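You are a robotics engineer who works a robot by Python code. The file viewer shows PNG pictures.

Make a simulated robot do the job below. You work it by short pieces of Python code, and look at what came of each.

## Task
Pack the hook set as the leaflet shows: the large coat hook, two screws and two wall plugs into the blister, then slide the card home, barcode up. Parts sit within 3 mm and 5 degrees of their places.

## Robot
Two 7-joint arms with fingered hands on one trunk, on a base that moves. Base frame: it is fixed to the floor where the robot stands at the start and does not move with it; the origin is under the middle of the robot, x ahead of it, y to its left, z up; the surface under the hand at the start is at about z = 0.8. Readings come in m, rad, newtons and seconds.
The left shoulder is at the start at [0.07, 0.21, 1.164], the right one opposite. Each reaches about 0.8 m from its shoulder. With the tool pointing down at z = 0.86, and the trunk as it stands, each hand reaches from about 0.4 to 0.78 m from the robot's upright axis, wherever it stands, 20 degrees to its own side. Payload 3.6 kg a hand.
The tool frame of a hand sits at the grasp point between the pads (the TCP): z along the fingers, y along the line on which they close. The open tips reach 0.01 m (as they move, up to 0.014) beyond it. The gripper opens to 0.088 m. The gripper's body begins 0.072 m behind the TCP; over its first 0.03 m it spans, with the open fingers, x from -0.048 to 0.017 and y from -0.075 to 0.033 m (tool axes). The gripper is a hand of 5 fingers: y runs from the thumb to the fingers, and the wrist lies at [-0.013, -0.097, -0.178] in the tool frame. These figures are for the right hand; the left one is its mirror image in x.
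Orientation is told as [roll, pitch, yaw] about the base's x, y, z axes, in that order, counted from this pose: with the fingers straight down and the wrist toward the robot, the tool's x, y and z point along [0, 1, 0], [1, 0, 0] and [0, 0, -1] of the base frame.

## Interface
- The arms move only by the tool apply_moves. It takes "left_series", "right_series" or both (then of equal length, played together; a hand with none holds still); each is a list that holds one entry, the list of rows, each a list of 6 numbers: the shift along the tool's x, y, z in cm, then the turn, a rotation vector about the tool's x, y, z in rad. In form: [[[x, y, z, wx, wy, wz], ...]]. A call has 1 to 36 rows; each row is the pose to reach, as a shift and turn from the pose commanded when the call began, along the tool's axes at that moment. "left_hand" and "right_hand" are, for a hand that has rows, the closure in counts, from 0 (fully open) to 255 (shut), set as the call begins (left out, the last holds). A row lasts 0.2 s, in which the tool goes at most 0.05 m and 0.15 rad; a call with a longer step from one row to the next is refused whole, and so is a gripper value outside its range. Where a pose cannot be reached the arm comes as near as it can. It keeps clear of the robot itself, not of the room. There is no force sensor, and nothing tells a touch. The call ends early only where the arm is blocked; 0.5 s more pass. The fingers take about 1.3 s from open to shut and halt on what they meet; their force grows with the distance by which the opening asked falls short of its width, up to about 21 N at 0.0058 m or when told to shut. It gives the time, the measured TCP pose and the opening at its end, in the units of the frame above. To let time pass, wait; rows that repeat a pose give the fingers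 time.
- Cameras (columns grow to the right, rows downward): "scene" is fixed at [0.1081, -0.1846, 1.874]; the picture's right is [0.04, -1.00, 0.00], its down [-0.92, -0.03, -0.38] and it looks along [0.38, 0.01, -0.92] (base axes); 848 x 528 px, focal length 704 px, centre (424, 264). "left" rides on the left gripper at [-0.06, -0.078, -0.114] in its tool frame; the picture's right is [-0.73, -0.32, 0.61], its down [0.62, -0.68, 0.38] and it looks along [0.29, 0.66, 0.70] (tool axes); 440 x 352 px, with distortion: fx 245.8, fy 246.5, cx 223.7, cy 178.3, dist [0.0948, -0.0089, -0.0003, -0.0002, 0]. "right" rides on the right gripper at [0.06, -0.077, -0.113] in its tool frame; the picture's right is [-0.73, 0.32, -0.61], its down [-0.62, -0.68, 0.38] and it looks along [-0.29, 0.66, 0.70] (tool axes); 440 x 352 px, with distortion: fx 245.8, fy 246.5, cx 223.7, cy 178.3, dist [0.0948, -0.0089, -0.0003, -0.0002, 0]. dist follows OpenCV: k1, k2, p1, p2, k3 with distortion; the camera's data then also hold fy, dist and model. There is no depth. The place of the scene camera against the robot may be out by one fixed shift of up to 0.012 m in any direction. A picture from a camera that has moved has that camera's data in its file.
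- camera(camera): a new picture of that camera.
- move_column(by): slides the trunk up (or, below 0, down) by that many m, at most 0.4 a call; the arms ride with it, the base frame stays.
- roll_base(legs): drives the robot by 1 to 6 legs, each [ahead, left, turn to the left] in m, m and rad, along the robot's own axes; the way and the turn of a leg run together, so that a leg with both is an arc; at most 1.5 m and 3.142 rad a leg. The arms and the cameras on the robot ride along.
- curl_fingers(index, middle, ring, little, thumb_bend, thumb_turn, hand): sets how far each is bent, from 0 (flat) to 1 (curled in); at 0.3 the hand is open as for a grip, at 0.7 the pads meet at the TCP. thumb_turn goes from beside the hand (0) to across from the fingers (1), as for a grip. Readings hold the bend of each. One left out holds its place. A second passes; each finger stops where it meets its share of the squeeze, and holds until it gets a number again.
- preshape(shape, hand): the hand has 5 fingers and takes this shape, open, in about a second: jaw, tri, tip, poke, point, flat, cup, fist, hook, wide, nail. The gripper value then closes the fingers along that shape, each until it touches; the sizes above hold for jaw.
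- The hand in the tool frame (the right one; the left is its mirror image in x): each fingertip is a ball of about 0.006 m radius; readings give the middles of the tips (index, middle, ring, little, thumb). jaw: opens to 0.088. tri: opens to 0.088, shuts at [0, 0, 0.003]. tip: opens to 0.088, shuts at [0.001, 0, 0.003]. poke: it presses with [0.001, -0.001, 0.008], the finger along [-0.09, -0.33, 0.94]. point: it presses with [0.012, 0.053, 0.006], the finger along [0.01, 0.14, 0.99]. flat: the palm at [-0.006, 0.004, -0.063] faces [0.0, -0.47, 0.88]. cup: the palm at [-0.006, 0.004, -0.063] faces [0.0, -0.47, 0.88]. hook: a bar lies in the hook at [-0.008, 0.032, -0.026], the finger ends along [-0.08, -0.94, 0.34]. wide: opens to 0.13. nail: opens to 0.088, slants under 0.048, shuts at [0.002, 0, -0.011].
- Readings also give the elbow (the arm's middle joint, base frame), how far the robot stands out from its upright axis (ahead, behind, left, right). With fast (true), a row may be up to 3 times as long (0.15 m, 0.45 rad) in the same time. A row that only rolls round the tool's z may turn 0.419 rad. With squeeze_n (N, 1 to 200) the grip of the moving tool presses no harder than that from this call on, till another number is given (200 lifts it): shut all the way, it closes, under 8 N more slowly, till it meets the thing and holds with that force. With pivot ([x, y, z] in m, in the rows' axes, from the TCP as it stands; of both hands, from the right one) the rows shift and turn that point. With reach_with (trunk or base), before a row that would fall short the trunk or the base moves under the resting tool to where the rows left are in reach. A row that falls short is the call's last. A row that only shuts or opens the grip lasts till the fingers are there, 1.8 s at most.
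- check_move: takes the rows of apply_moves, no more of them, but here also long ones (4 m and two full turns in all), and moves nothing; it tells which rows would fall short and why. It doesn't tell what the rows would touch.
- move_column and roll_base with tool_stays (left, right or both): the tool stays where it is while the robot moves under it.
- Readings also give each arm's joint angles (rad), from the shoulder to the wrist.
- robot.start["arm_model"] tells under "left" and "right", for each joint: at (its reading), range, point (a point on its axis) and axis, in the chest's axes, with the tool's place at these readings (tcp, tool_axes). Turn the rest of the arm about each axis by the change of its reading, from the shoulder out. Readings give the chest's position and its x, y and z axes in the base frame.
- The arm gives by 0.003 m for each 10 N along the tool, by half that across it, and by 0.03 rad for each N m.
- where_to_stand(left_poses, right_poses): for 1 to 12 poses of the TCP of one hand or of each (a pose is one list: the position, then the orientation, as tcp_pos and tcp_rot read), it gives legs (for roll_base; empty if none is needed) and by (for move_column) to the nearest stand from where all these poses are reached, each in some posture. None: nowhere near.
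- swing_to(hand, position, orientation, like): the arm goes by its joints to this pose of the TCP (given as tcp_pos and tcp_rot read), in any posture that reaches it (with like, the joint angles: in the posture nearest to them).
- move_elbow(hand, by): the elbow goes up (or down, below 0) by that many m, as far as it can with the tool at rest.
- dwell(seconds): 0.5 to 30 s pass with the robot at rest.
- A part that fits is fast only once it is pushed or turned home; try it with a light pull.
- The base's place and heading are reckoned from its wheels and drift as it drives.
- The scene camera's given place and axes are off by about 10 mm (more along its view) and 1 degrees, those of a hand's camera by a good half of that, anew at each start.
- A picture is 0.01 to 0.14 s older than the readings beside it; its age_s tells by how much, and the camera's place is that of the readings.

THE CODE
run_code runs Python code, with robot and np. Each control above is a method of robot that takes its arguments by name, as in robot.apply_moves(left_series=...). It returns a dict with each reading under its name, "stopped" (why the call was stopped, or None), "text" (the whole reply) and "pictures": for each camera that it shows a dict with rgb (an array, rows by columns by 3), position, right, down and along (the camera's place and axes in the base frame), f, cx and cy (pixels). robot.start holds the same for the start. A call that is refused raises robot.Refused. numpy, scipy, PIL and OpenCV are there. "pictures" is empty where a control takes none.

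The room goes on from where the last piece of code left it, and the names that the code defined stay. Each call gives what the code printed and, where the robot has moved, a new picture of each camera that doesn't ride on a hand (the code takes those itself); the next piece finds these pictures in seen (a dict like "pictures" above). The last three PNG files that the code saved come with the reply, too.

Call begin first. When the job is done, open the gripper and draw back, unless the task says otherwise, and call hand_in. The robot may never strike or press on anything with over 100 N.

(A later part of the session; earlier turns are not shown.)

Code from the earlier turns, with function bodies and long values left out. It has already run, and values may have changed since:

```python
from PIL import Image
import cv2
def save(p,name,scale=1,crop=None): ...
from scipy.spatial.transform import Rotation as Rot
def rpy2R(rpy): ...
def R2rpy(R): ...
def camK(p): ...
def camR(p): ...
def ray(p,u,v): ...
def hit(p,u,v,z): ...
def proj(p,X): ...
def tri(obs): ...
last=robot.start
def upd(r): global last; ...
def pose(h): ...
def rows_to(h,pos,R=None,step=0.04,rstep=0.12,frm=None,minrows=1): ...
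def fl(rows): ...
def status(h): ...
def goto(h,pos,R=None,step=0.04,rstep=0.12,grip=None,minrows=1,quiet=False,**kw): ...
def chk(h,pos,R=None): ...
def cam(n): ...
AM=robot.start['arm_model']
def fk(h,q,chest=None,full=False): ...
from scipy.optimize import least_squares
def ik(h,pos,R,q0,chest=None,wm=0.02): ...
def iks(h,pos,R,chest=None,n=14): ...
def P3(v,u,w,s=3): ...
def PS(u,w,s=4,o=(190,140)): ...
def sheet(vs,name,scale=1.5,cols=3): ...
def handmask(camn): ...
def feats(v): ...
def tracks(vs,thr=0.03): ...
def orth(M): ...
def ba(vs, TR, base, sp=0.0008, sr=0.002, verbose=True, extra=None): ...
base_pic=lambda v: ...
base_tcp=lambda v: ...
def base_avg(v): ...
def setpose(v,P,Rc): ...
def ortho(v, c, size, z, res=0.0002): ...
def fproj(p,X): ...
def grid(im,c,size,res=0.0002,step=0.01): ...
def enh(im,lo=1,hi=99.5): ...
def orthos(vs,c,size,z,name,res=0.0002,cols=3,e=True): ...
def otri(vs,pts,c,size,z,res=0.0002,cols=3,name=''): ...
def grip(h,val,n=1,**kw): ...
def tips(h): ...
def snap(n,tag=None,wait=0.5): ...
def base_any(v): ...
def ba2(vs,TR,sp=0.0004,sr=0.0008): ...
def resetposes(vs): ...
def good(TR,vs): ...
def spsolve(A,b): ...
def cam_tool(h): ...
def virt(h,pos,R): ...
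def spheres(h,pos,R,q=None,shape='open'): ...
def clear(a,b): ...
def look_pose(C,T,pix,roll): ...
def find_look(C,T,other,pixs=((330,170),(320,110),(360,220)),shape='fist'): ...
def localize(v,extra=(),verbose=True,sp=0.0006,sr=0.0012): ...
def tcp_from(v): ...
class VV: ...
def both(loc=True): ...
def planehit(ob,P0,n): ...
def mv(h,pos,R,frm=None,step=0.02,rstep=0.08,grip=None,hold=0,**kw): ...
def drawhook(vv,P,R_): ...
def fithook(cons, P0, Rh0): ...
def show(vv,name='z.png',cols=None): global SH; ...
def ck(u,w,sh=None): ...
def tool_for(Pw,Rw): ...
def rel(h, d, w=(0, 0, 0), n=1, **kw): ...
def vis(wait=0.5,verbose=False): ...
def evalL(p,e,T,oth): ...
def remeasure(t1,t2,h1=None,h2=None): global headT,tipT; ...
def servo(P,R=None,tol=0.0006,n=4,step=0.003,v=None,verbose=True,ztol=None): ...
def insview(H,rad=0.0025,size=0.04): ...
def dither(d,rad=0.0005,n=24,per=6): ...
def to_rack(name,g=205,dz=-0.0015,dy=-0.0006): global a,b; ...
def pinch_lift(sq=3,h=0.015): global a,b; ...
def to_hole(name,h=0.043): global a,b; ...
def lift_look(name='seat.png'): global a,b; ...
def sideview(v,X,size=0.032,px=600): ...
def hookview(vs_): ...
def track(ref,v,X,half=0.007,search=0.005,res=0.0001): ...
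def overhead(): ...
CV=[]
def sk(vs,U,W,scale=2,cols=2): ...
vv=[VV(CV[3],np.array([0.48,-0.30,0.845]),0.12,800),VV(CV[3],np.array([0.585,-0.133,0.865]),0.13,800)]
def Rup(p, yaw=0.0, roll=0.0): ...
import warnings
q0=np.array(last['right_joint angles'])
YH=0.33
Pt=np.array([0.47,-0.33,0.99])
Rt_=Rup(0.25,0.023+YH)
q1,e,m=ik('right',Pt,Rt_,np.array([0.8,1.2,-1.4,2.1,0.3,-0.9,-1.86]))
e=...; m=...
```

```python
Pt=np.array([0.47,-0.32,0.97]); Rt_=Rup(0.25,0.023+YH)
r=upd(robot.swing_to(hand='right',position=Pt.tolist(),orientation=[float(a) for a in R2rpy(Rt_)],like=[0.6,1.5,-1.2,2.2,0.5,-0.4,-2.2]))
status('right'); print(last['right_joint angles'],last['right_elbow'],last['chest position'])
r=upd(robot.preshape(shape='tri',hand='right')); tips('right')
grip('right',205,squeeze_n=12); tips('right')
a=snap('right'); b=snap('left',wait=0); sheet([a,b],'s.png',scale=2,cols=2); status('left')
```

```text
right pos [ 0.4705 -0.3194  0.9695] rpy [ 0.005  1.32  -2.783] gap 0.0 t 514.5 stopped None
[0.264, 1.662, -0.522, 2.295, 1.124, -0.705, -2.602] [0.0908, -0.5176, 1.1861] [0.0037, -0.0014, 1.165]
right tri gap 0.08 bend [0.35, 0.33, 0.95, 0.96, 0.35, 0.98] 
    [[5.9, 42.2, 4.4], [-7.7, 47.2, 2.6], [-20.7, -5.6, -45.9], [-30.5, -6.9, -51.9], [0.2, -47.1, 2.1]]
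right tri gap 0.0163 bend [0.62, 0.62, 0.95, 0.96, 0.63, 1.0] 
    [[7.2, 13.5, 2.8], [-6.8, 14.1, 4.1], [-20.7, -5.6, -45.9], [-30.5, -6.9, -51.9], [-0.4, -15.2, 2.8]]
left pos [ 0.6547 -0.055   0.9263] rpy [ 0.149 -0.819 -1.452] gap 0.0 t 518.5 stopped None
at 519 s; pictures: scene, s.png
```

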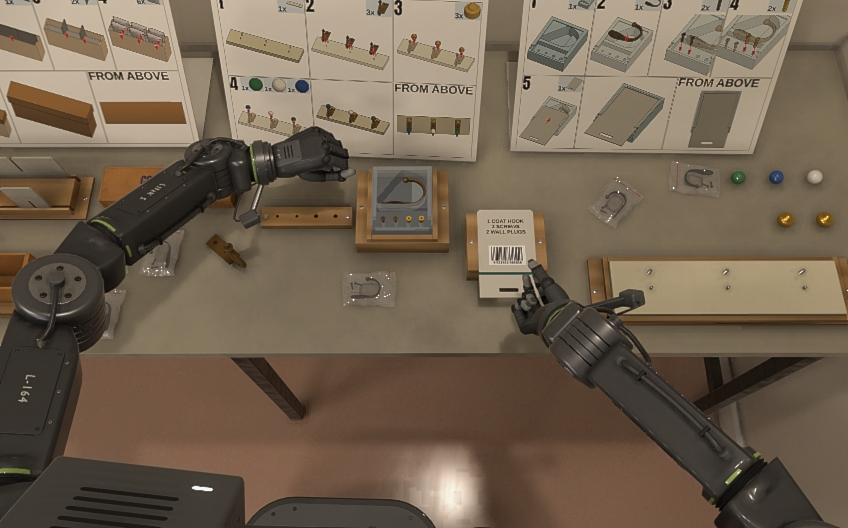

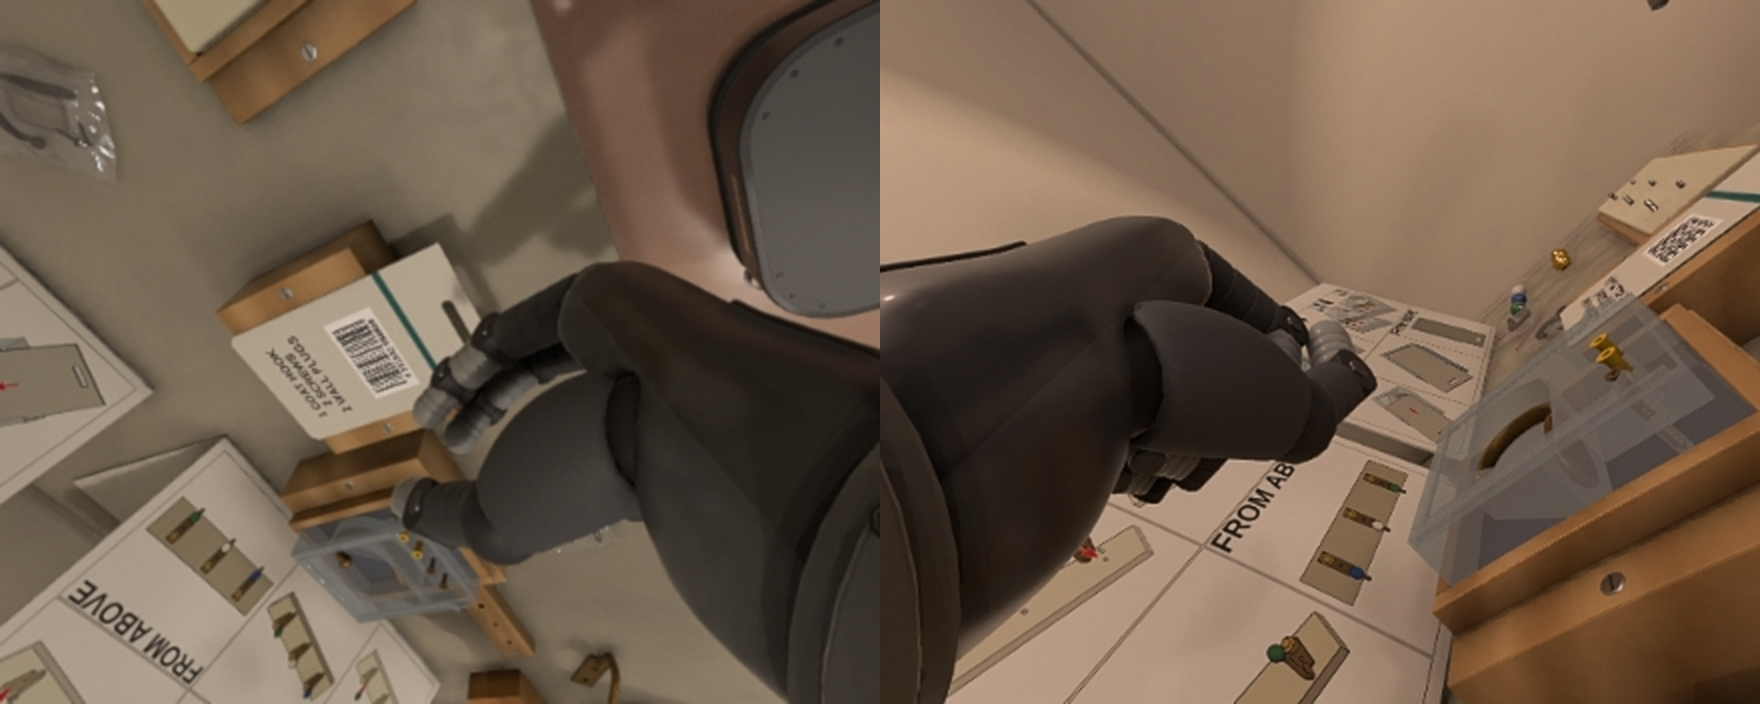

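```python
Pg=np.array([0.503,-0.301,0.845]); Rg=Rup(0.2,0.023+YH)
oth=[spheres('right',Pg,Rg,ik('right',Pg,Rg,np.array(last['right_joint angles']))[0],'pinch')]
T=np.array([0.47,-0.31,0.84])
for p,e in [((0.654,-0.056,0.927),(0.15,-0.82,-1.45)),((0.53,-0.12,0.90),(0.15,-0.82,-1.55)),((0.52,-0.14,0.89),(0.15,-0.9,-1.55)),((0.51,-0.14,0.88),(0.15,-0.9,-1.5)),((0.50,-0.14,0.87),(0.0,-0.8,-1.4)),((0.50,-0.14,0.87),(0.3,-0.8,-1.4))]:
    evalL(p,e,T,oth)
    print('    ',[(c.round(2).tolist(),r) for c,r in spheres('left',np.array(p),rpy2R(e),None,'fist')[:4]])
```

```text
(0.654, -0.056, 0.927) (0.15, -0.82, -1.45) C [0.566 0.069 0.938] pix [481.  61.] dist 0.403 az -104 el -14 ik 0.000 m 0.57 zmin 0.912 xmax 0.691 clear 0.280 [ 1.15  0.2  -1.3   0.7  -0.35  0.85  1.28]
     [([0.65, 0.0, 0.97], 0.042), ([0.63, 0.07, 0.98], 0.04), ([0.62, 0.14, 0.98], 0.05), ([0.56, 0.06, 0.94], 0.025)]
(0.53, -0.12, 0.9) (0.15, -0.82, -1.55) C [0.455 0.013 0.911] pix [342. 155.] dist 0.331 az -87 el -12 ik 0.000 m 0.75 zmin 0.885 xmax 0.569 clear 0.172 [ 0.95  0.35 -1.3   1.32 -0.57  0.51  1.41]
     [([0.53, -0.06, 0.95], 0.042), ([0.52, 0.01, 0.95], 0.04), ([0.51, 0.08, 0.95], 0.05), ([0.45, 0.01, 0.91], 0.025)]
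(0.52, -0.14, 0.89) (0.15, -0.9, -1.55) C [ 0.445 -0.007  0.891] pix [339. 167.] dist 0.309 az -85 el -9 ik 0.000 m 0.70 zmin 0.869 xmax 0.559 clear 0.152 [ 0.88  0.29 -1.26  1.27 -0.47  0.53  1.25]
     [([0.52, -0.08, 0.93], 0.042), ([0.51, -0.01, 0.93], 0.04), ([0.5, 0.06, 0.92], 0.05), ([0.44, -0.01, 0.89], 0.025)]
(0.51, -0.14, 0.88) (0.15, -0.9, -1.5) C [ 0.428 -0.011  0.881] pix [331. 162.] dist 0.305 az -82 el -8 ik 0.000 m 0.72 zmin 0.859 xmax 0.547 clear 0.145 [ 0.82  0.32 -1.25  1.34 -0.48  0.44  1.23]
     [([0.5, -0.08, 0.92], 0.042), ([0.5, -0.01, 0.92], 0.04), ([0.48, 0.06, 0.91], 0.05), ([0.42, -0.02, 0.88], 0.025)]
(0.5, -0.14, 0.87) (0.0, -0.8, -1.4) C [ 0.421 -0.01   0.891] pix [307. 157.] dist 0.308 az -81 el -9 ik 0.000 m 0.74 zmin 0.856 xmax 0.543 clear 0.137 [ 0.91  0.34 -1.37  1.38 -0.55  0.38  1.46]
     [([0.5, -0.08, 0.92], 0.042), ([0.49, -0.02, 0.92], 0.04), ([0.48, 0.05, 0.92], 0.05), ([0.42, -0.02, 0.89], 0.025)]
(0.5, -0.14, 0.87) (0.3, -0.8, -1.4) C [ 0.393 -0.031  0.876] pix [329. 124.] dist 0.292 az -75 el -7 ik 0.000 m 0.78 zmin 0.853 xmax 0.530 clear 0.131 [ 0.83  0.38 -1.37  1.57  0.14  0.    0.53]
     [([0.48, -0.09, 0.92], 0.042), ([0.45, -0.02, 0.92], 0.04), ([0.43, 0.04, 0.92], 0.05), ([0.39, -0.04, 0.88], 0.025)]
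at 519 s; pictures: none, as the robot has not moved
```

```python
goto('left',[0.52,-0.07,0.94],rpy2R([0.15,-0.88,-1.5]),step=0.025)
goto('left',[0.505,-0.15,0.885],rpy2R([0.15,-0.9,-1.5]),step=0.02)
goto('right',[0.455,-0.305,0.885],Rup(0.2,0.023+YH),step=0.02)
print(last['right_joint angles'],last['right_elbow'])
a,b=both(); sheet([a,b],'s.png',scale=2,cols=2)
vv=[VV(b,np.array([0.45,-0.305,0.855]),0.2,1000)]; 
for t in a['tips']: vv[0].ball(t,0.006)
show(vv,'z.png')
```

```text
left pos [ 0.5186 -0.0713  0.9397] rpy [ 0.152 -0.878 -1.496] gap 0.0 t 520.3 stopped None
left pos [ 0.5048 -0.1477  0.8823] rpy [ 0.154 -0.898 -1.51 ] gap 0.0 t 522.0 stopped None
right pos [ 0.4563 -0.305   0.8856] rpy [ 0.006  1.369 -2.782] gap 0.0163 t 523.6 stopped None
[0.131, 1.52, -0.675, 2.26, 0.628, -0.585, -2.351] [0.097, -0.5179, 1.1371]
localize right 15 pts med 0.82 corr mm/mrad [-0.1  0.2 -0.3 -0.2  0.8  0.4]
localize left too few 0
TCP(vis) [ 0.4552 -0.3052  0.8845] [ 0.0064  1.3685 -2.7824] gap 0.0163
at 524 s; pictures: scene, s.png, z.png
```

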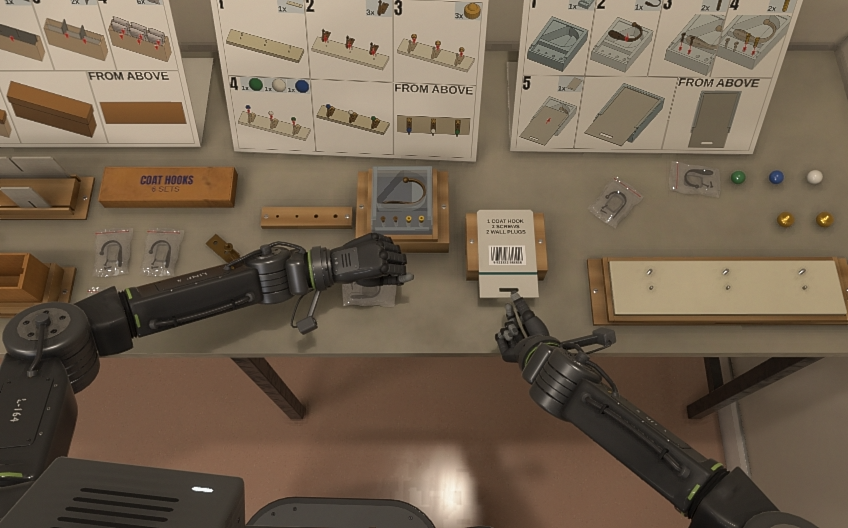

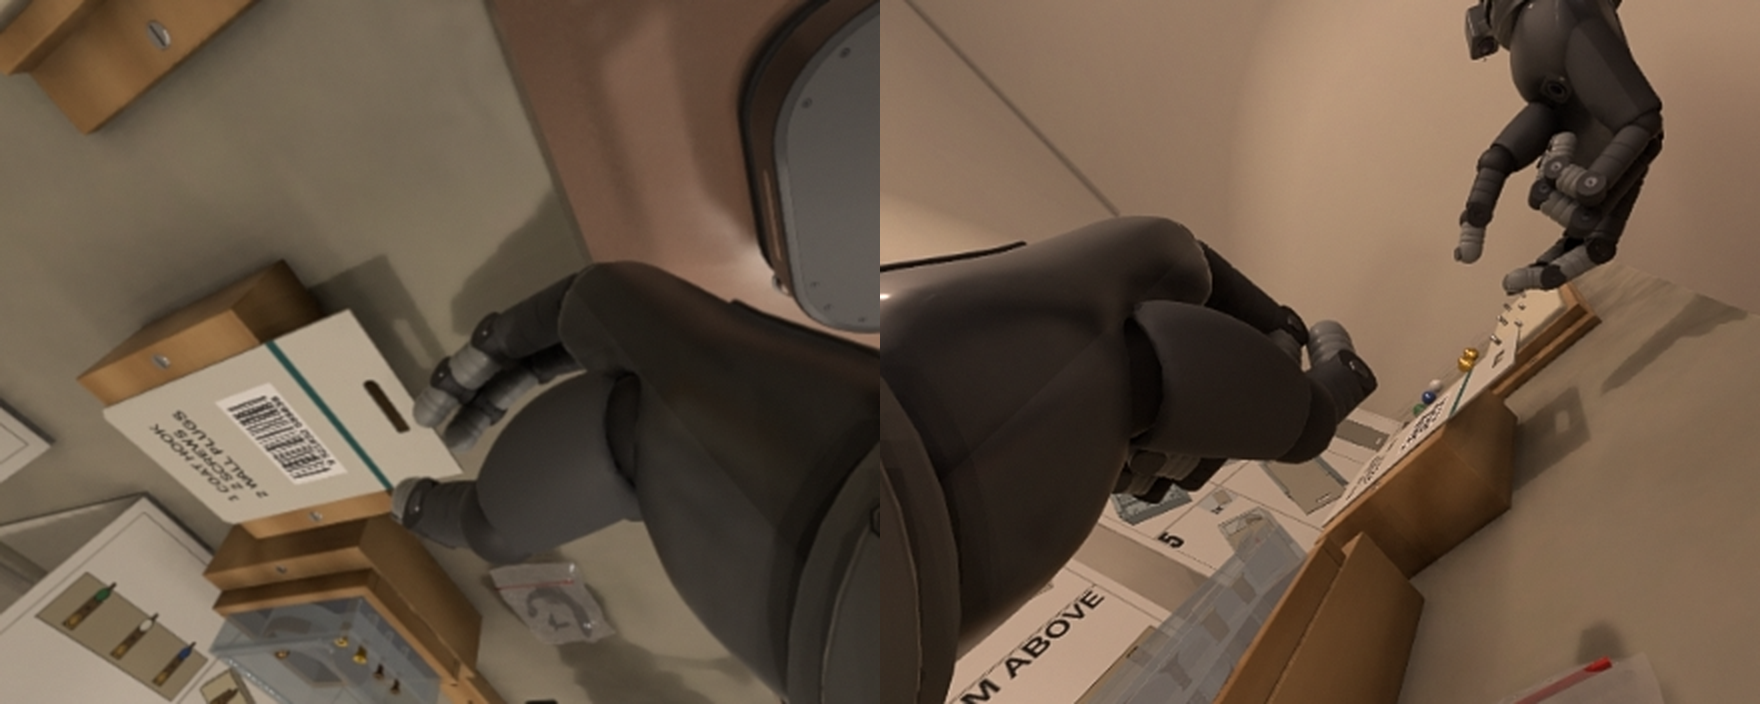

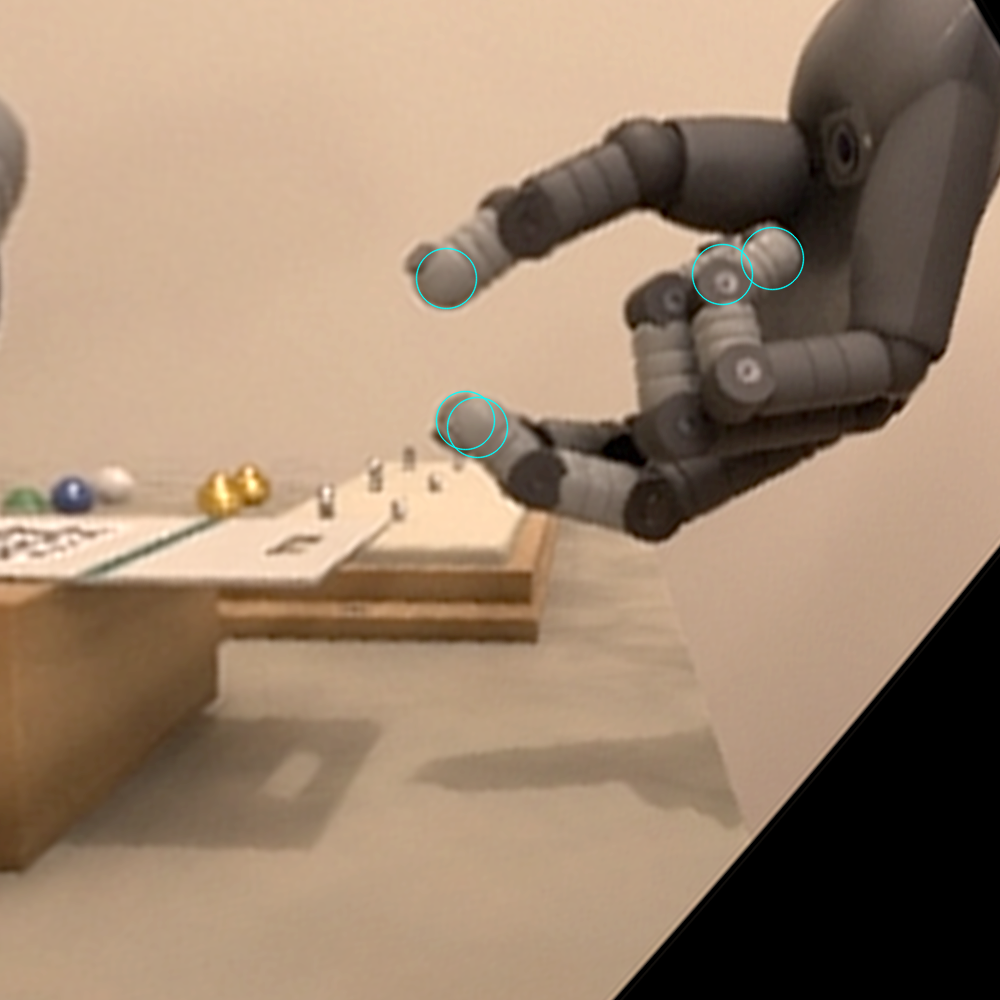

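```python
grip('right',212); tips('right')
Rg=Rup(0.17,0.023+YH)
goto('right',[0.46,-0.303,0.852],Rg,step=0.008)
v=servo(np.array([0.463,-0.303,0.8465]),Rg,tol=0.001,n=2)
def side(T,size=0.14,px=1000,name='z.png',extra=None):
    a,b=both(); x=VV(b,np.array(T),size,px); y=VV(a,np.array(T),size*1.1,px)
    for t in a['tips'][[0,1,4]]: x.ball(t,0.006)
    if extra: extra(x); extra(y)
    show([x,y],name); return a,b
a,b=side([0.47,-0.303,0.84],px=900)
print(a['tips'])
```

```text
right tri gap 0.0154 bend [0.63, 0.63, 0.95, 0.96, 0.63, 1.0] 
    [[7.2, 13.5, 2.8], [-7.5, 13.9, 4.1], [-20.7, -5.6, -45.9], [-30.5, -6.9, -51.9], [-0.4, -15.2, 2.8]]
right pos [ 0.4588 -0.3045  0.8529] rpy [-0.001  1.406 -2.789] gap 0.0151 t 525.9 stopped None
  cmd [ 4.9  0.6 -4.3] err [ 0.38 -0.13  0.81]
localize right 6 pts med 0.50 corr mm/mrad [-0.1 -0.1 -0.6 -0.3  0.5 -0.5]
localize left too few 0
TCP(vis) [ 0.4633 -0.3033  0.8471] [-0.0019  1.4031 -2.7889] gap 0.0151
[[ 0.4653 -0.3094  0.8342]
 [ 0.4622 -0.2954  0.8338]
 [ 0.4146 -0.2992  0.8603]
 [ 0.4058 -0.292   0.8626]
 [ 0.4688 -0.3014  0.8598]]
at 528 s; pictures: scene, z.png
```

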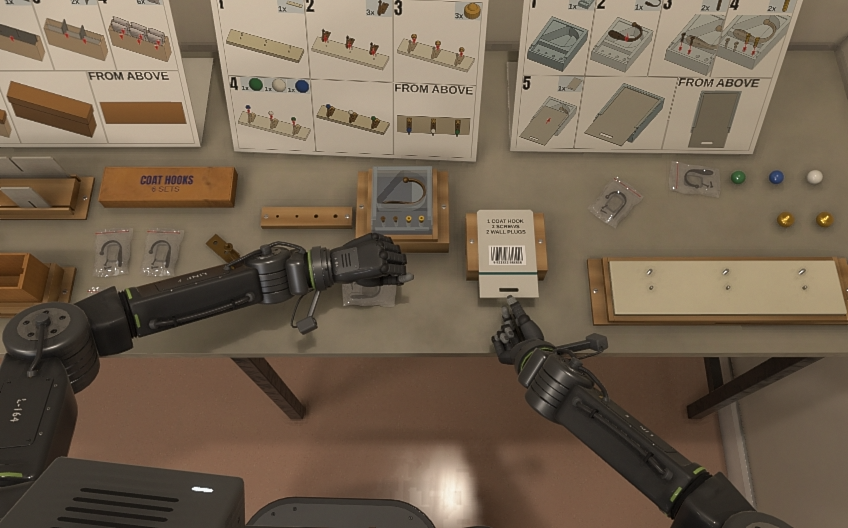

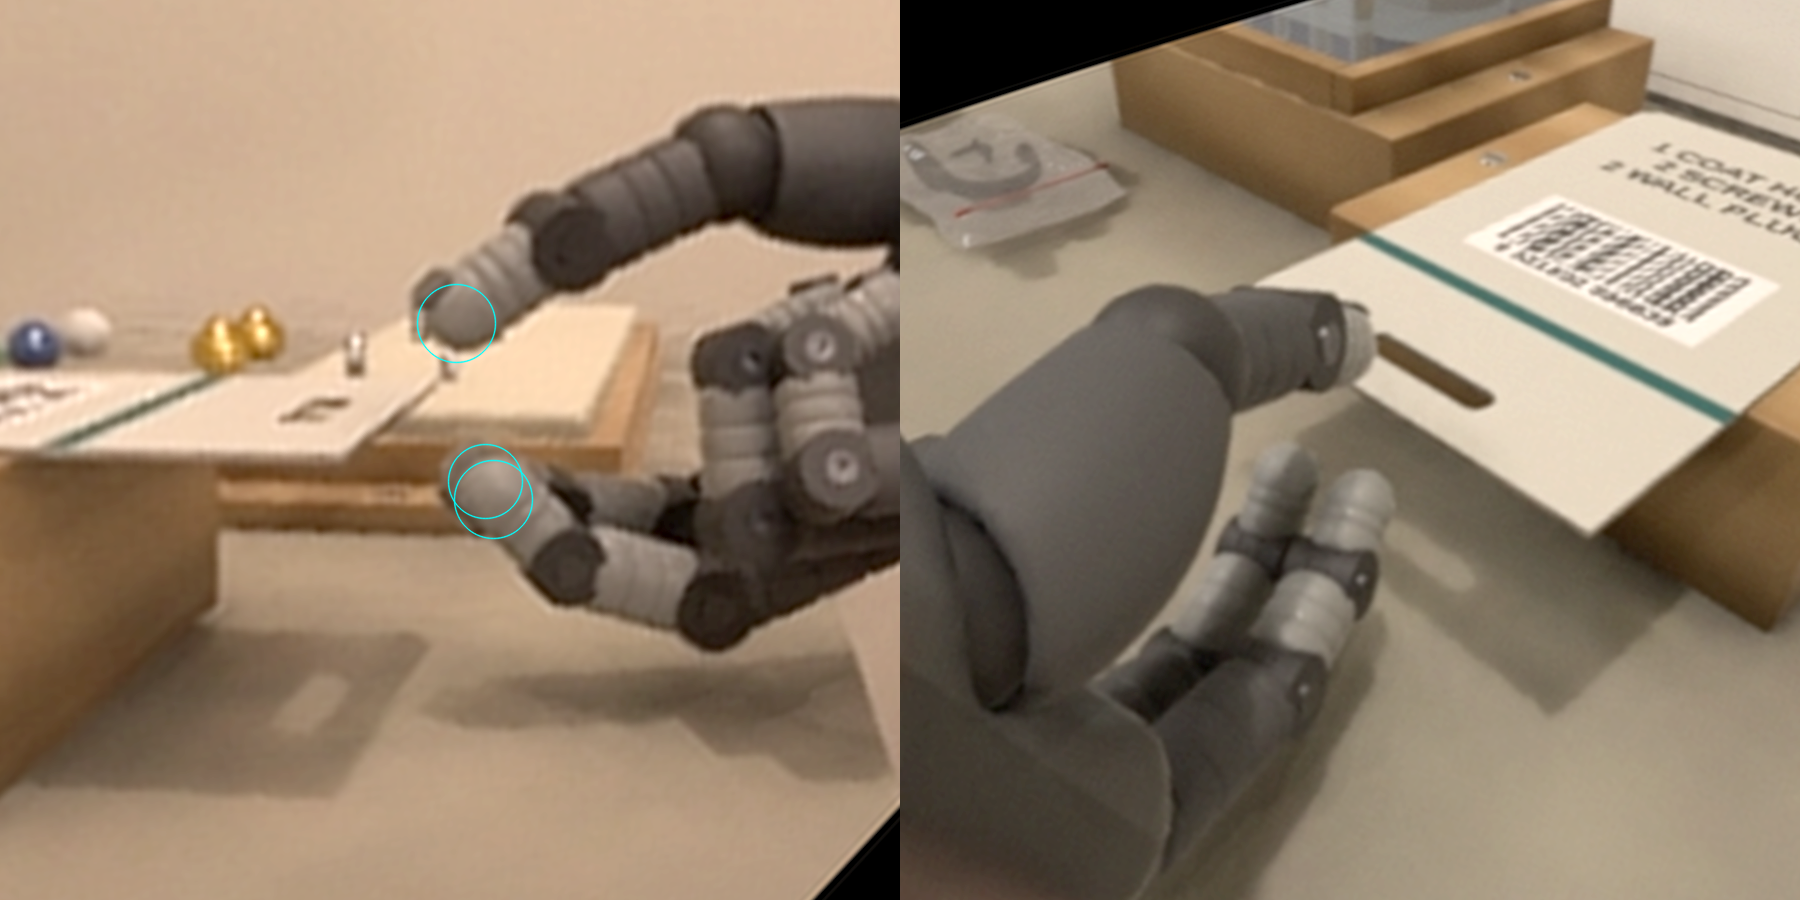

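```python
rel('right',[0.020,0.0007,-0.001],n=5)
v=servo(np.array([0.500,-0.302,0.8455]),Rg,tol=0.001,n=2,step=0.004)
a,b=side([0.49,-0.303,0.84],px=900)
print(a['tips']); tips('right')
```

```text
cmd [17.3  0.6 -0.5] err [-0.47 -0.63  0.26]
localize right 9 pts med 1.16 corr mm/mrad [-0.5  0.4 -0.4 -0.2  0.6  0.4]
localize left too few 0
TCP(vis) [ 0.4996 -0.3028  0.8454] [ 0.0016  1.4029 -2.7845] gap 0.0151
[[ 0.5016 -0.309   0.8325]
 [ 0.4985 -0.295   0.832 ]
 [ 0.4509 -0.2988  0.8586]
 [ 0.4421 -0.2916  0.8609]
 [ 0.5051 -0.301   0.8581]]
right tri gap 0.0151 bend [0.63, 0.63, 0.95, 0.96, 0.63, 1.0] 
    [[6.5, 12.8, 1.9], [-7.7, 12.9, 3.9], [-20.7, -5.6, -45.9], [-30.5, -6.9, -51.9], [0.2, -13.5, 3.6]]
at 533 s; pictures: scene, z.png
```

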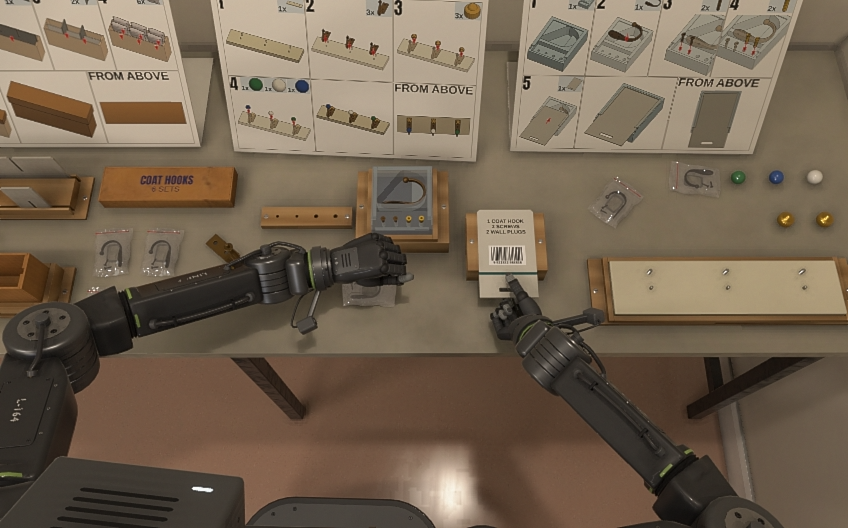

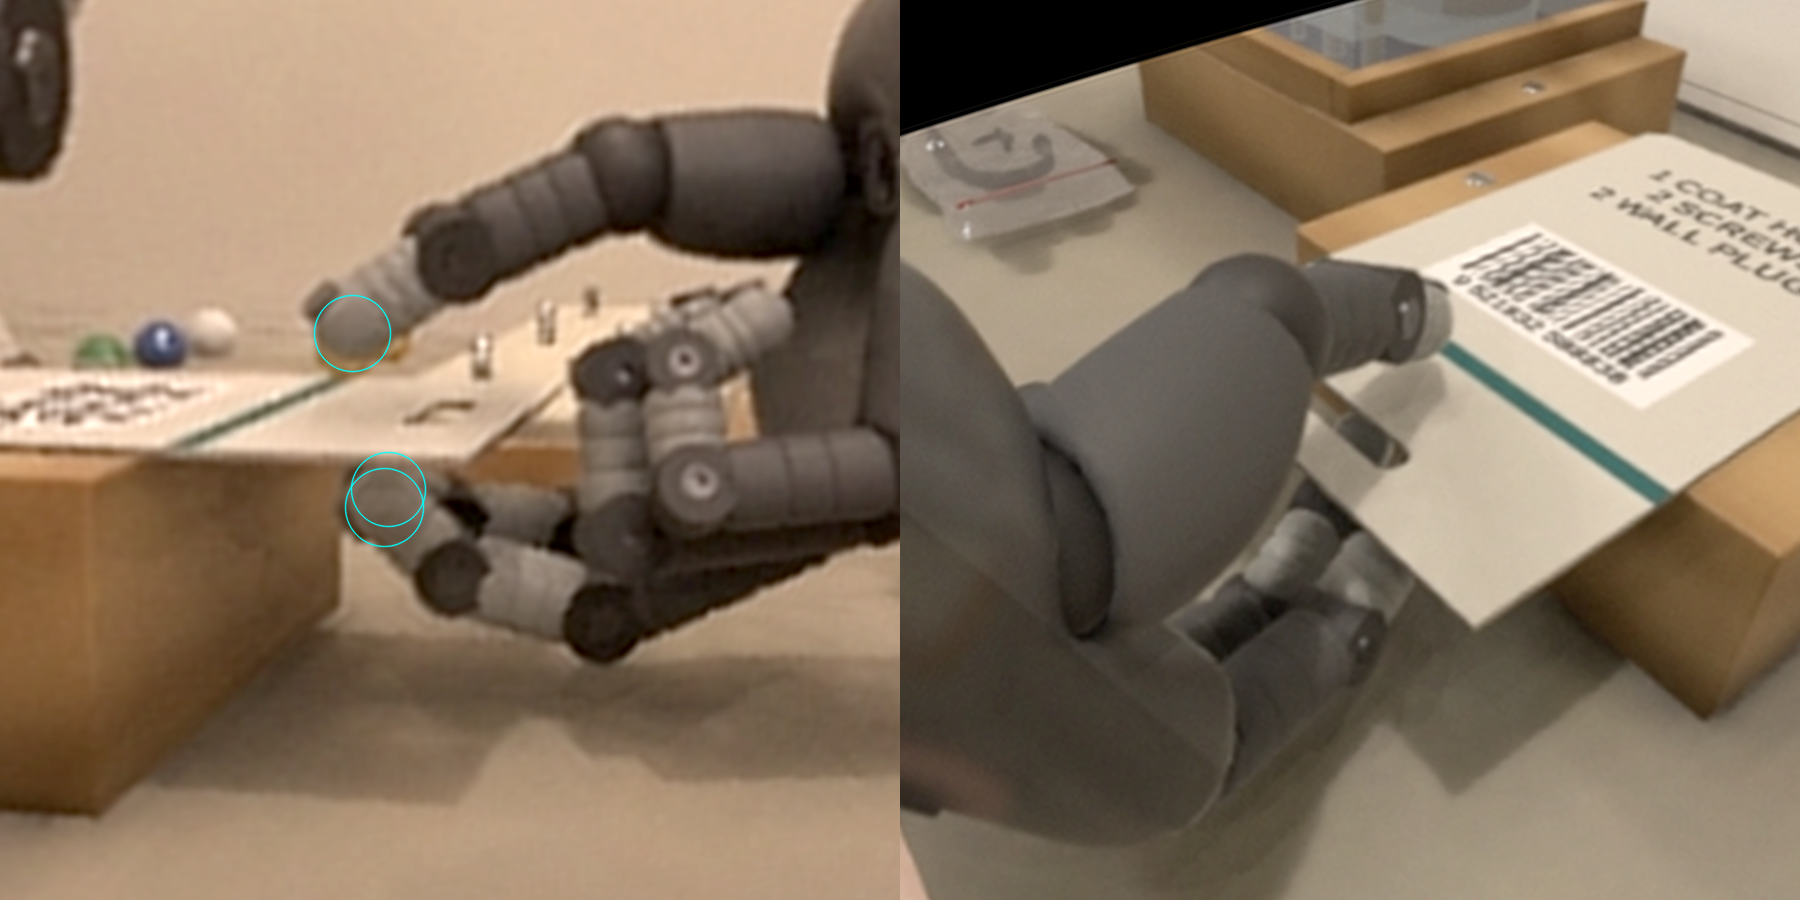

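```python
Rg=Rup(0.12,0.023+YH)
v=servo(np.array([0.5015,-0.302,0.8455]),Rg,tol=0.001,n=1,step=0.004)
grip('right',255,n=1,squeeze_n=7); upd(robot.dwell(seconds=0.8))
a,b=side([0.49,-0.303,0.84],px=900)
print(a['tips']); tips('right'); print(last['text'][:600])
```

```text
cmd [ 1.4  0.5 -0. ] err [ 0.14 -0.19 -0.65]
localize right 12 pts med 0.80 corr mm/mrad [ 0.1 -0.2  0.   0.1 -0.4 -0.7]
localize left too few 0
TCP(vis) [ 0.5017 -0.3023  0.8448] [-0.0243  1.4522 -2.8175] gap 0.0
[[ 0.5067 -0.308   0.8405]
 [ 0.5025 -0.2952  0.8406]
 [ 0.443  -0.3007  0.8551]
 [ 0.437  -0.2939  0.8563]
 [ 0.505  -0.3012  0.8507]]
right tri gap 0.0 bend [0.7, 0.71, 1.0, 1.0, 0.69, 1.0] 
    [[7.0, 4.0, 3.2], [-6.4, 3.8, 3.6], [-21.6, -3.7, -55.5], [-30.0, -4.5, -58.9], [0.0, -6.2, 2.7]]
clock: 536.9
left_tcp_pos: [0.5051, -0.1479, 0.8823]
left_tcp_rot: [0.154, -0.899, -1.51]
left_finger_gap: 0.0
left_shape: fist
left_bend: [1.0, 1.0, 1.0, 1.0, 0.86, 0.85]
left_fingertips: [[-0.0051, -0.0042, -0.0492], [0.0081, -0.006, -0.0483], [0.021, -0.0079, -0.0528], [0.0313, -0.0078, -0.0559], [-0.0155, 0.0155, -0.016]]
left_joint angles: [1.061, 0.339, -1.627, 1.363, 0.337, 0.396, 0.649]
left_elbow: [0.3323, 0.2874, 1.018]
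right_tcp_pos: [0.5016, -0.3017, 0.8453]
right_tcp_rot: [-0.025, 1.452, -2.816]
right_finger_gap: 0.0
right_shape: tri
right_bend: [0.7, 0.71, 1.0, 1.0, 0.69, 1.0]
ri
at 537 s; pictures: scene, z.png
```

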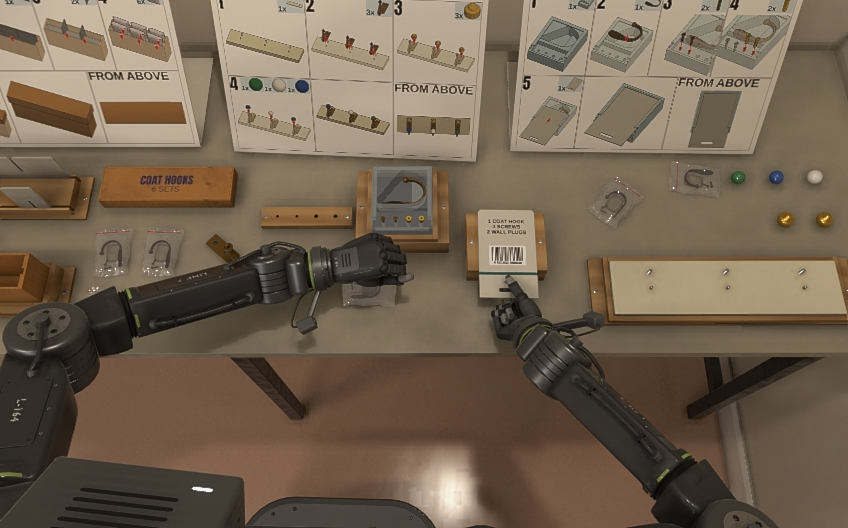

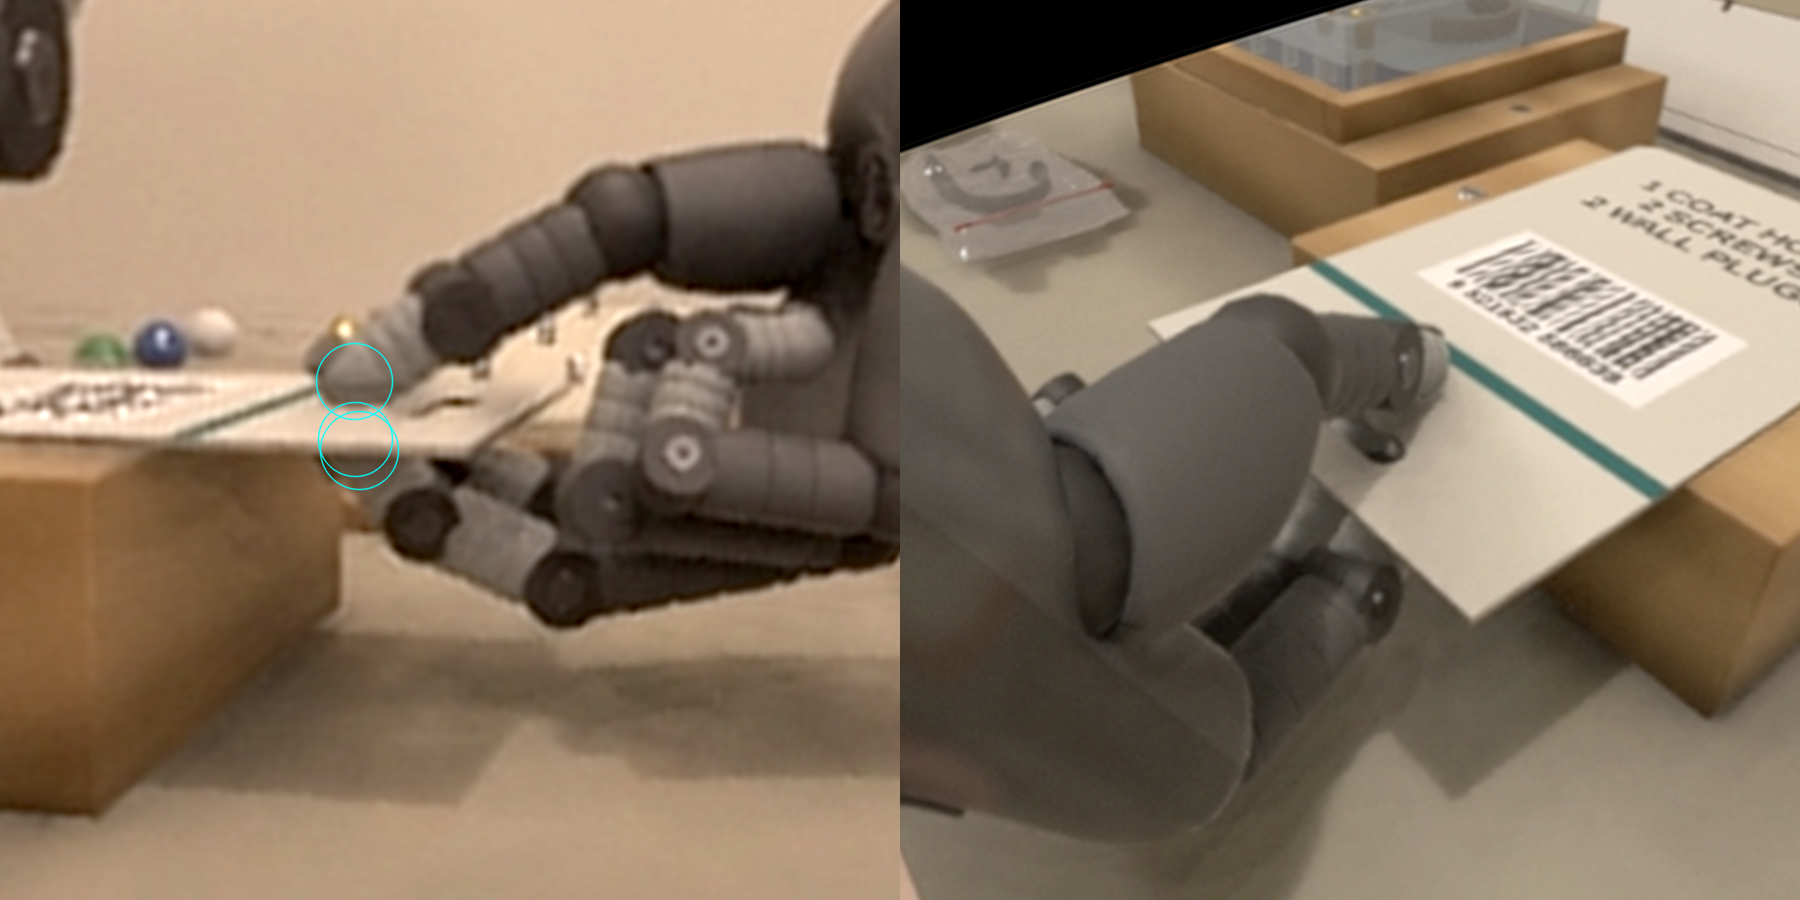

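```python
cres=0.00025; CU=(-0.01,0.16); CW=0.055
def cgrid():
    u=np.arange(CU[1],CU[0],-cres); w=np.arange(CW,-CW,-cres); Wg,Ug=np.meshgrid(w,u); return np.stack([Ug,Wg,Ug*0],-1)
CG=cgrid()
def cwarp(v,C):
    X=C[0]+CG.reshape(-1,3)@C[1].T; uv=fproj(v,X).reshape(*CG.shape[:2],2).astype(np.float32)
    return cv2.remap(np.asarray(v['rgb']).astype(np.uint8),uv[...,0],uv[...,1],cv2.INTER_CUBIC)
C0=(np.array([0.479,-0.3015,0.846]),Rot.from_rotvec([0,0,0.024]).as_matrix())
def cprep(im):
    g=cv2.cvtColor(im,cv2.COLOR_RGB2GRAY).astype(np.float32); g=np.log(cv2.GaussianBlur(g,(0,0),5)+10); return g
TM=cwarp(CV[1],C0); TG=cprep(TM)
CM=((CG[...,0]>0.03)&(CG[...,0]<0.143)&(np.abs(CG[...,1])<0.040))
def cfit(v,C,mask=None,verbose=True,it=3):
    m=CM if mask is None else mask
    idx=np.argwhere(m[::4,::4])*4; P_=CG[idx[:,0],idx[:,1]]; t=TG[idx[:,0],idx[:,1]]
    B=np.c_[np.ones(len(t)),t,P_[:,0]*10,P_[:,1]*10,(P_[:,0]*10)**2,P_[:,0]*P_[:,1]*100,(P_[:,1]*10)**2]; Q=np.linalg.qr(B)[0]
    from scipy.ndimage import map_coordinates
    for k in range(it):
        G=cprep(cwarp(v,C)); o=np.array(v['position']); piv=np.array([0.08,0,0])
        def mk(x): 
            R_=C[1]@Rot.from_rotvec(x[3:]).as_matrix(); return (C[0]+C[1]@piv+x[:3]-R_@piv,R_)
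        def f(x):
            c=mk(x); X=c[0]+P_@c[1].T; d=(X-o)@C[1]; o_=(o-C[0])@C[1]; Y=o_+d*(-o_[2]/d[:,2])[:,None]
            s=map_coordinates(G,[(CU[1]-Y[:,0])/cres,(CW-Y[:,1])/cres],order=1,mode='nearest'); return s-Q@(Q.T@s)
        s=least_squares(f,np.zeros(6)+1e-4,x_scale=[1e-3]*3+[1e-2]*3,diff_step=None,loss='soft_l1',f_scale=0.03); C=mk(s.x)
    if verbose: cprint(C,'rms %.3f'%np.sqrt(np.mean(s.fun**2)))
    return C
def cprint(C,s=''):
    e=Rot.from_matrix(C[1]).as_euler('xyz'); print('card near',C[0].round(4),'nose',(C[0]+C[1]@[0.15,0,0]).round(4),'roll %.3f pitchdown %.3f yaw %.3f'%tuple(e),s)
COUT=np.array([[0,0.045,0],[0.145,0.045,0],[0.15,0.04,0],[0.15,-0.04,0],[0.145,-0.045,0],[0,-0.045,0],[0,0.045,0]])
def cdraw(C):
    def g(x):
        X=C[0]+COUT@C[1].T
        for p in X: x.dot(p)
    return g
for w in CV[:3]: cfit(w,C0)
C1=cfit(a,C0)
Image.fromarray(np.hstack([TM,cwarp(a,C0),cwarp(a,C1)])).save('c.png')
Ch=(a['Rt'].T@(C1[0]-a['P']),a['Rt'].T@C1[1])
rel('right',[0,0,0.008],n=4)
a,b=both(); C2=cfit(a,(a['P']+a['Rt']@Ch[0],a['Rt']@Ch[1])); tips('right')
x=VV(b,np.array([0.53,-0.3,0.85]),0.2,900); y=VV(a,np.array([0.55,-0.3,0.85]),0.2,900); cdraw(C2)(x); cdraw(C2)(y); show([x,y])
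```

```text
card near [ 0.4782 -0.3019  0.8468] nose [ 0.6281 -0.298   0.8465] roll 0.005 pitchdown 0.002 yaw 0.026 rms 0.068
card near [ 0.479  -0.3015  0.846 ] nose [ 0.629  -0.2979  0.846 ] roll 0.000 pitchdown 0.000 yaw 0.024 rms 0.000
card near [ 0.4785 -0.302   0.8464] nose [ 0.6285 -0.2982  0.8462] roll 0.001 pitchdown 0.001 yaw 0.025 rms 0.045
card near [ 0.4775 -0.3014  0.8464] nose [ 0.6275 -0.2992  0.8462] roll 0.022 pitchdown 0.002 yaw 0.015 rms 0.124
localize right 15 pts med 0.79 corr mm/mrad [ 0.  -0.3  0.1 -0.3 -0.2 -0.4]
localize left too few 0
TCP(vis) [ 0.5005 -0.3019  0.8539] [-0.0267  1.4515 -2.8199] gap 0.0
card near [ 0.4767 -0.3015  0.8567] nose [ 0.6264 -0.2956  0.848 ] roll 0.057 pitchdown 0.058 yaw 0.040 rms 0.123
right tri gap 0.0 bend [0.7, 0.71, 1.0, 1.0, 0.69, 1.0] 
    [[6.8, 4.9, 3.0], [-6.4, 3.8, 3.6], [-21.6, -3.7, -55.5], [-30.0, -4.5, -58.9], [0.0, -6.2, 2.7]]
at 538 s; pictures: scene, c.png, z.png
```

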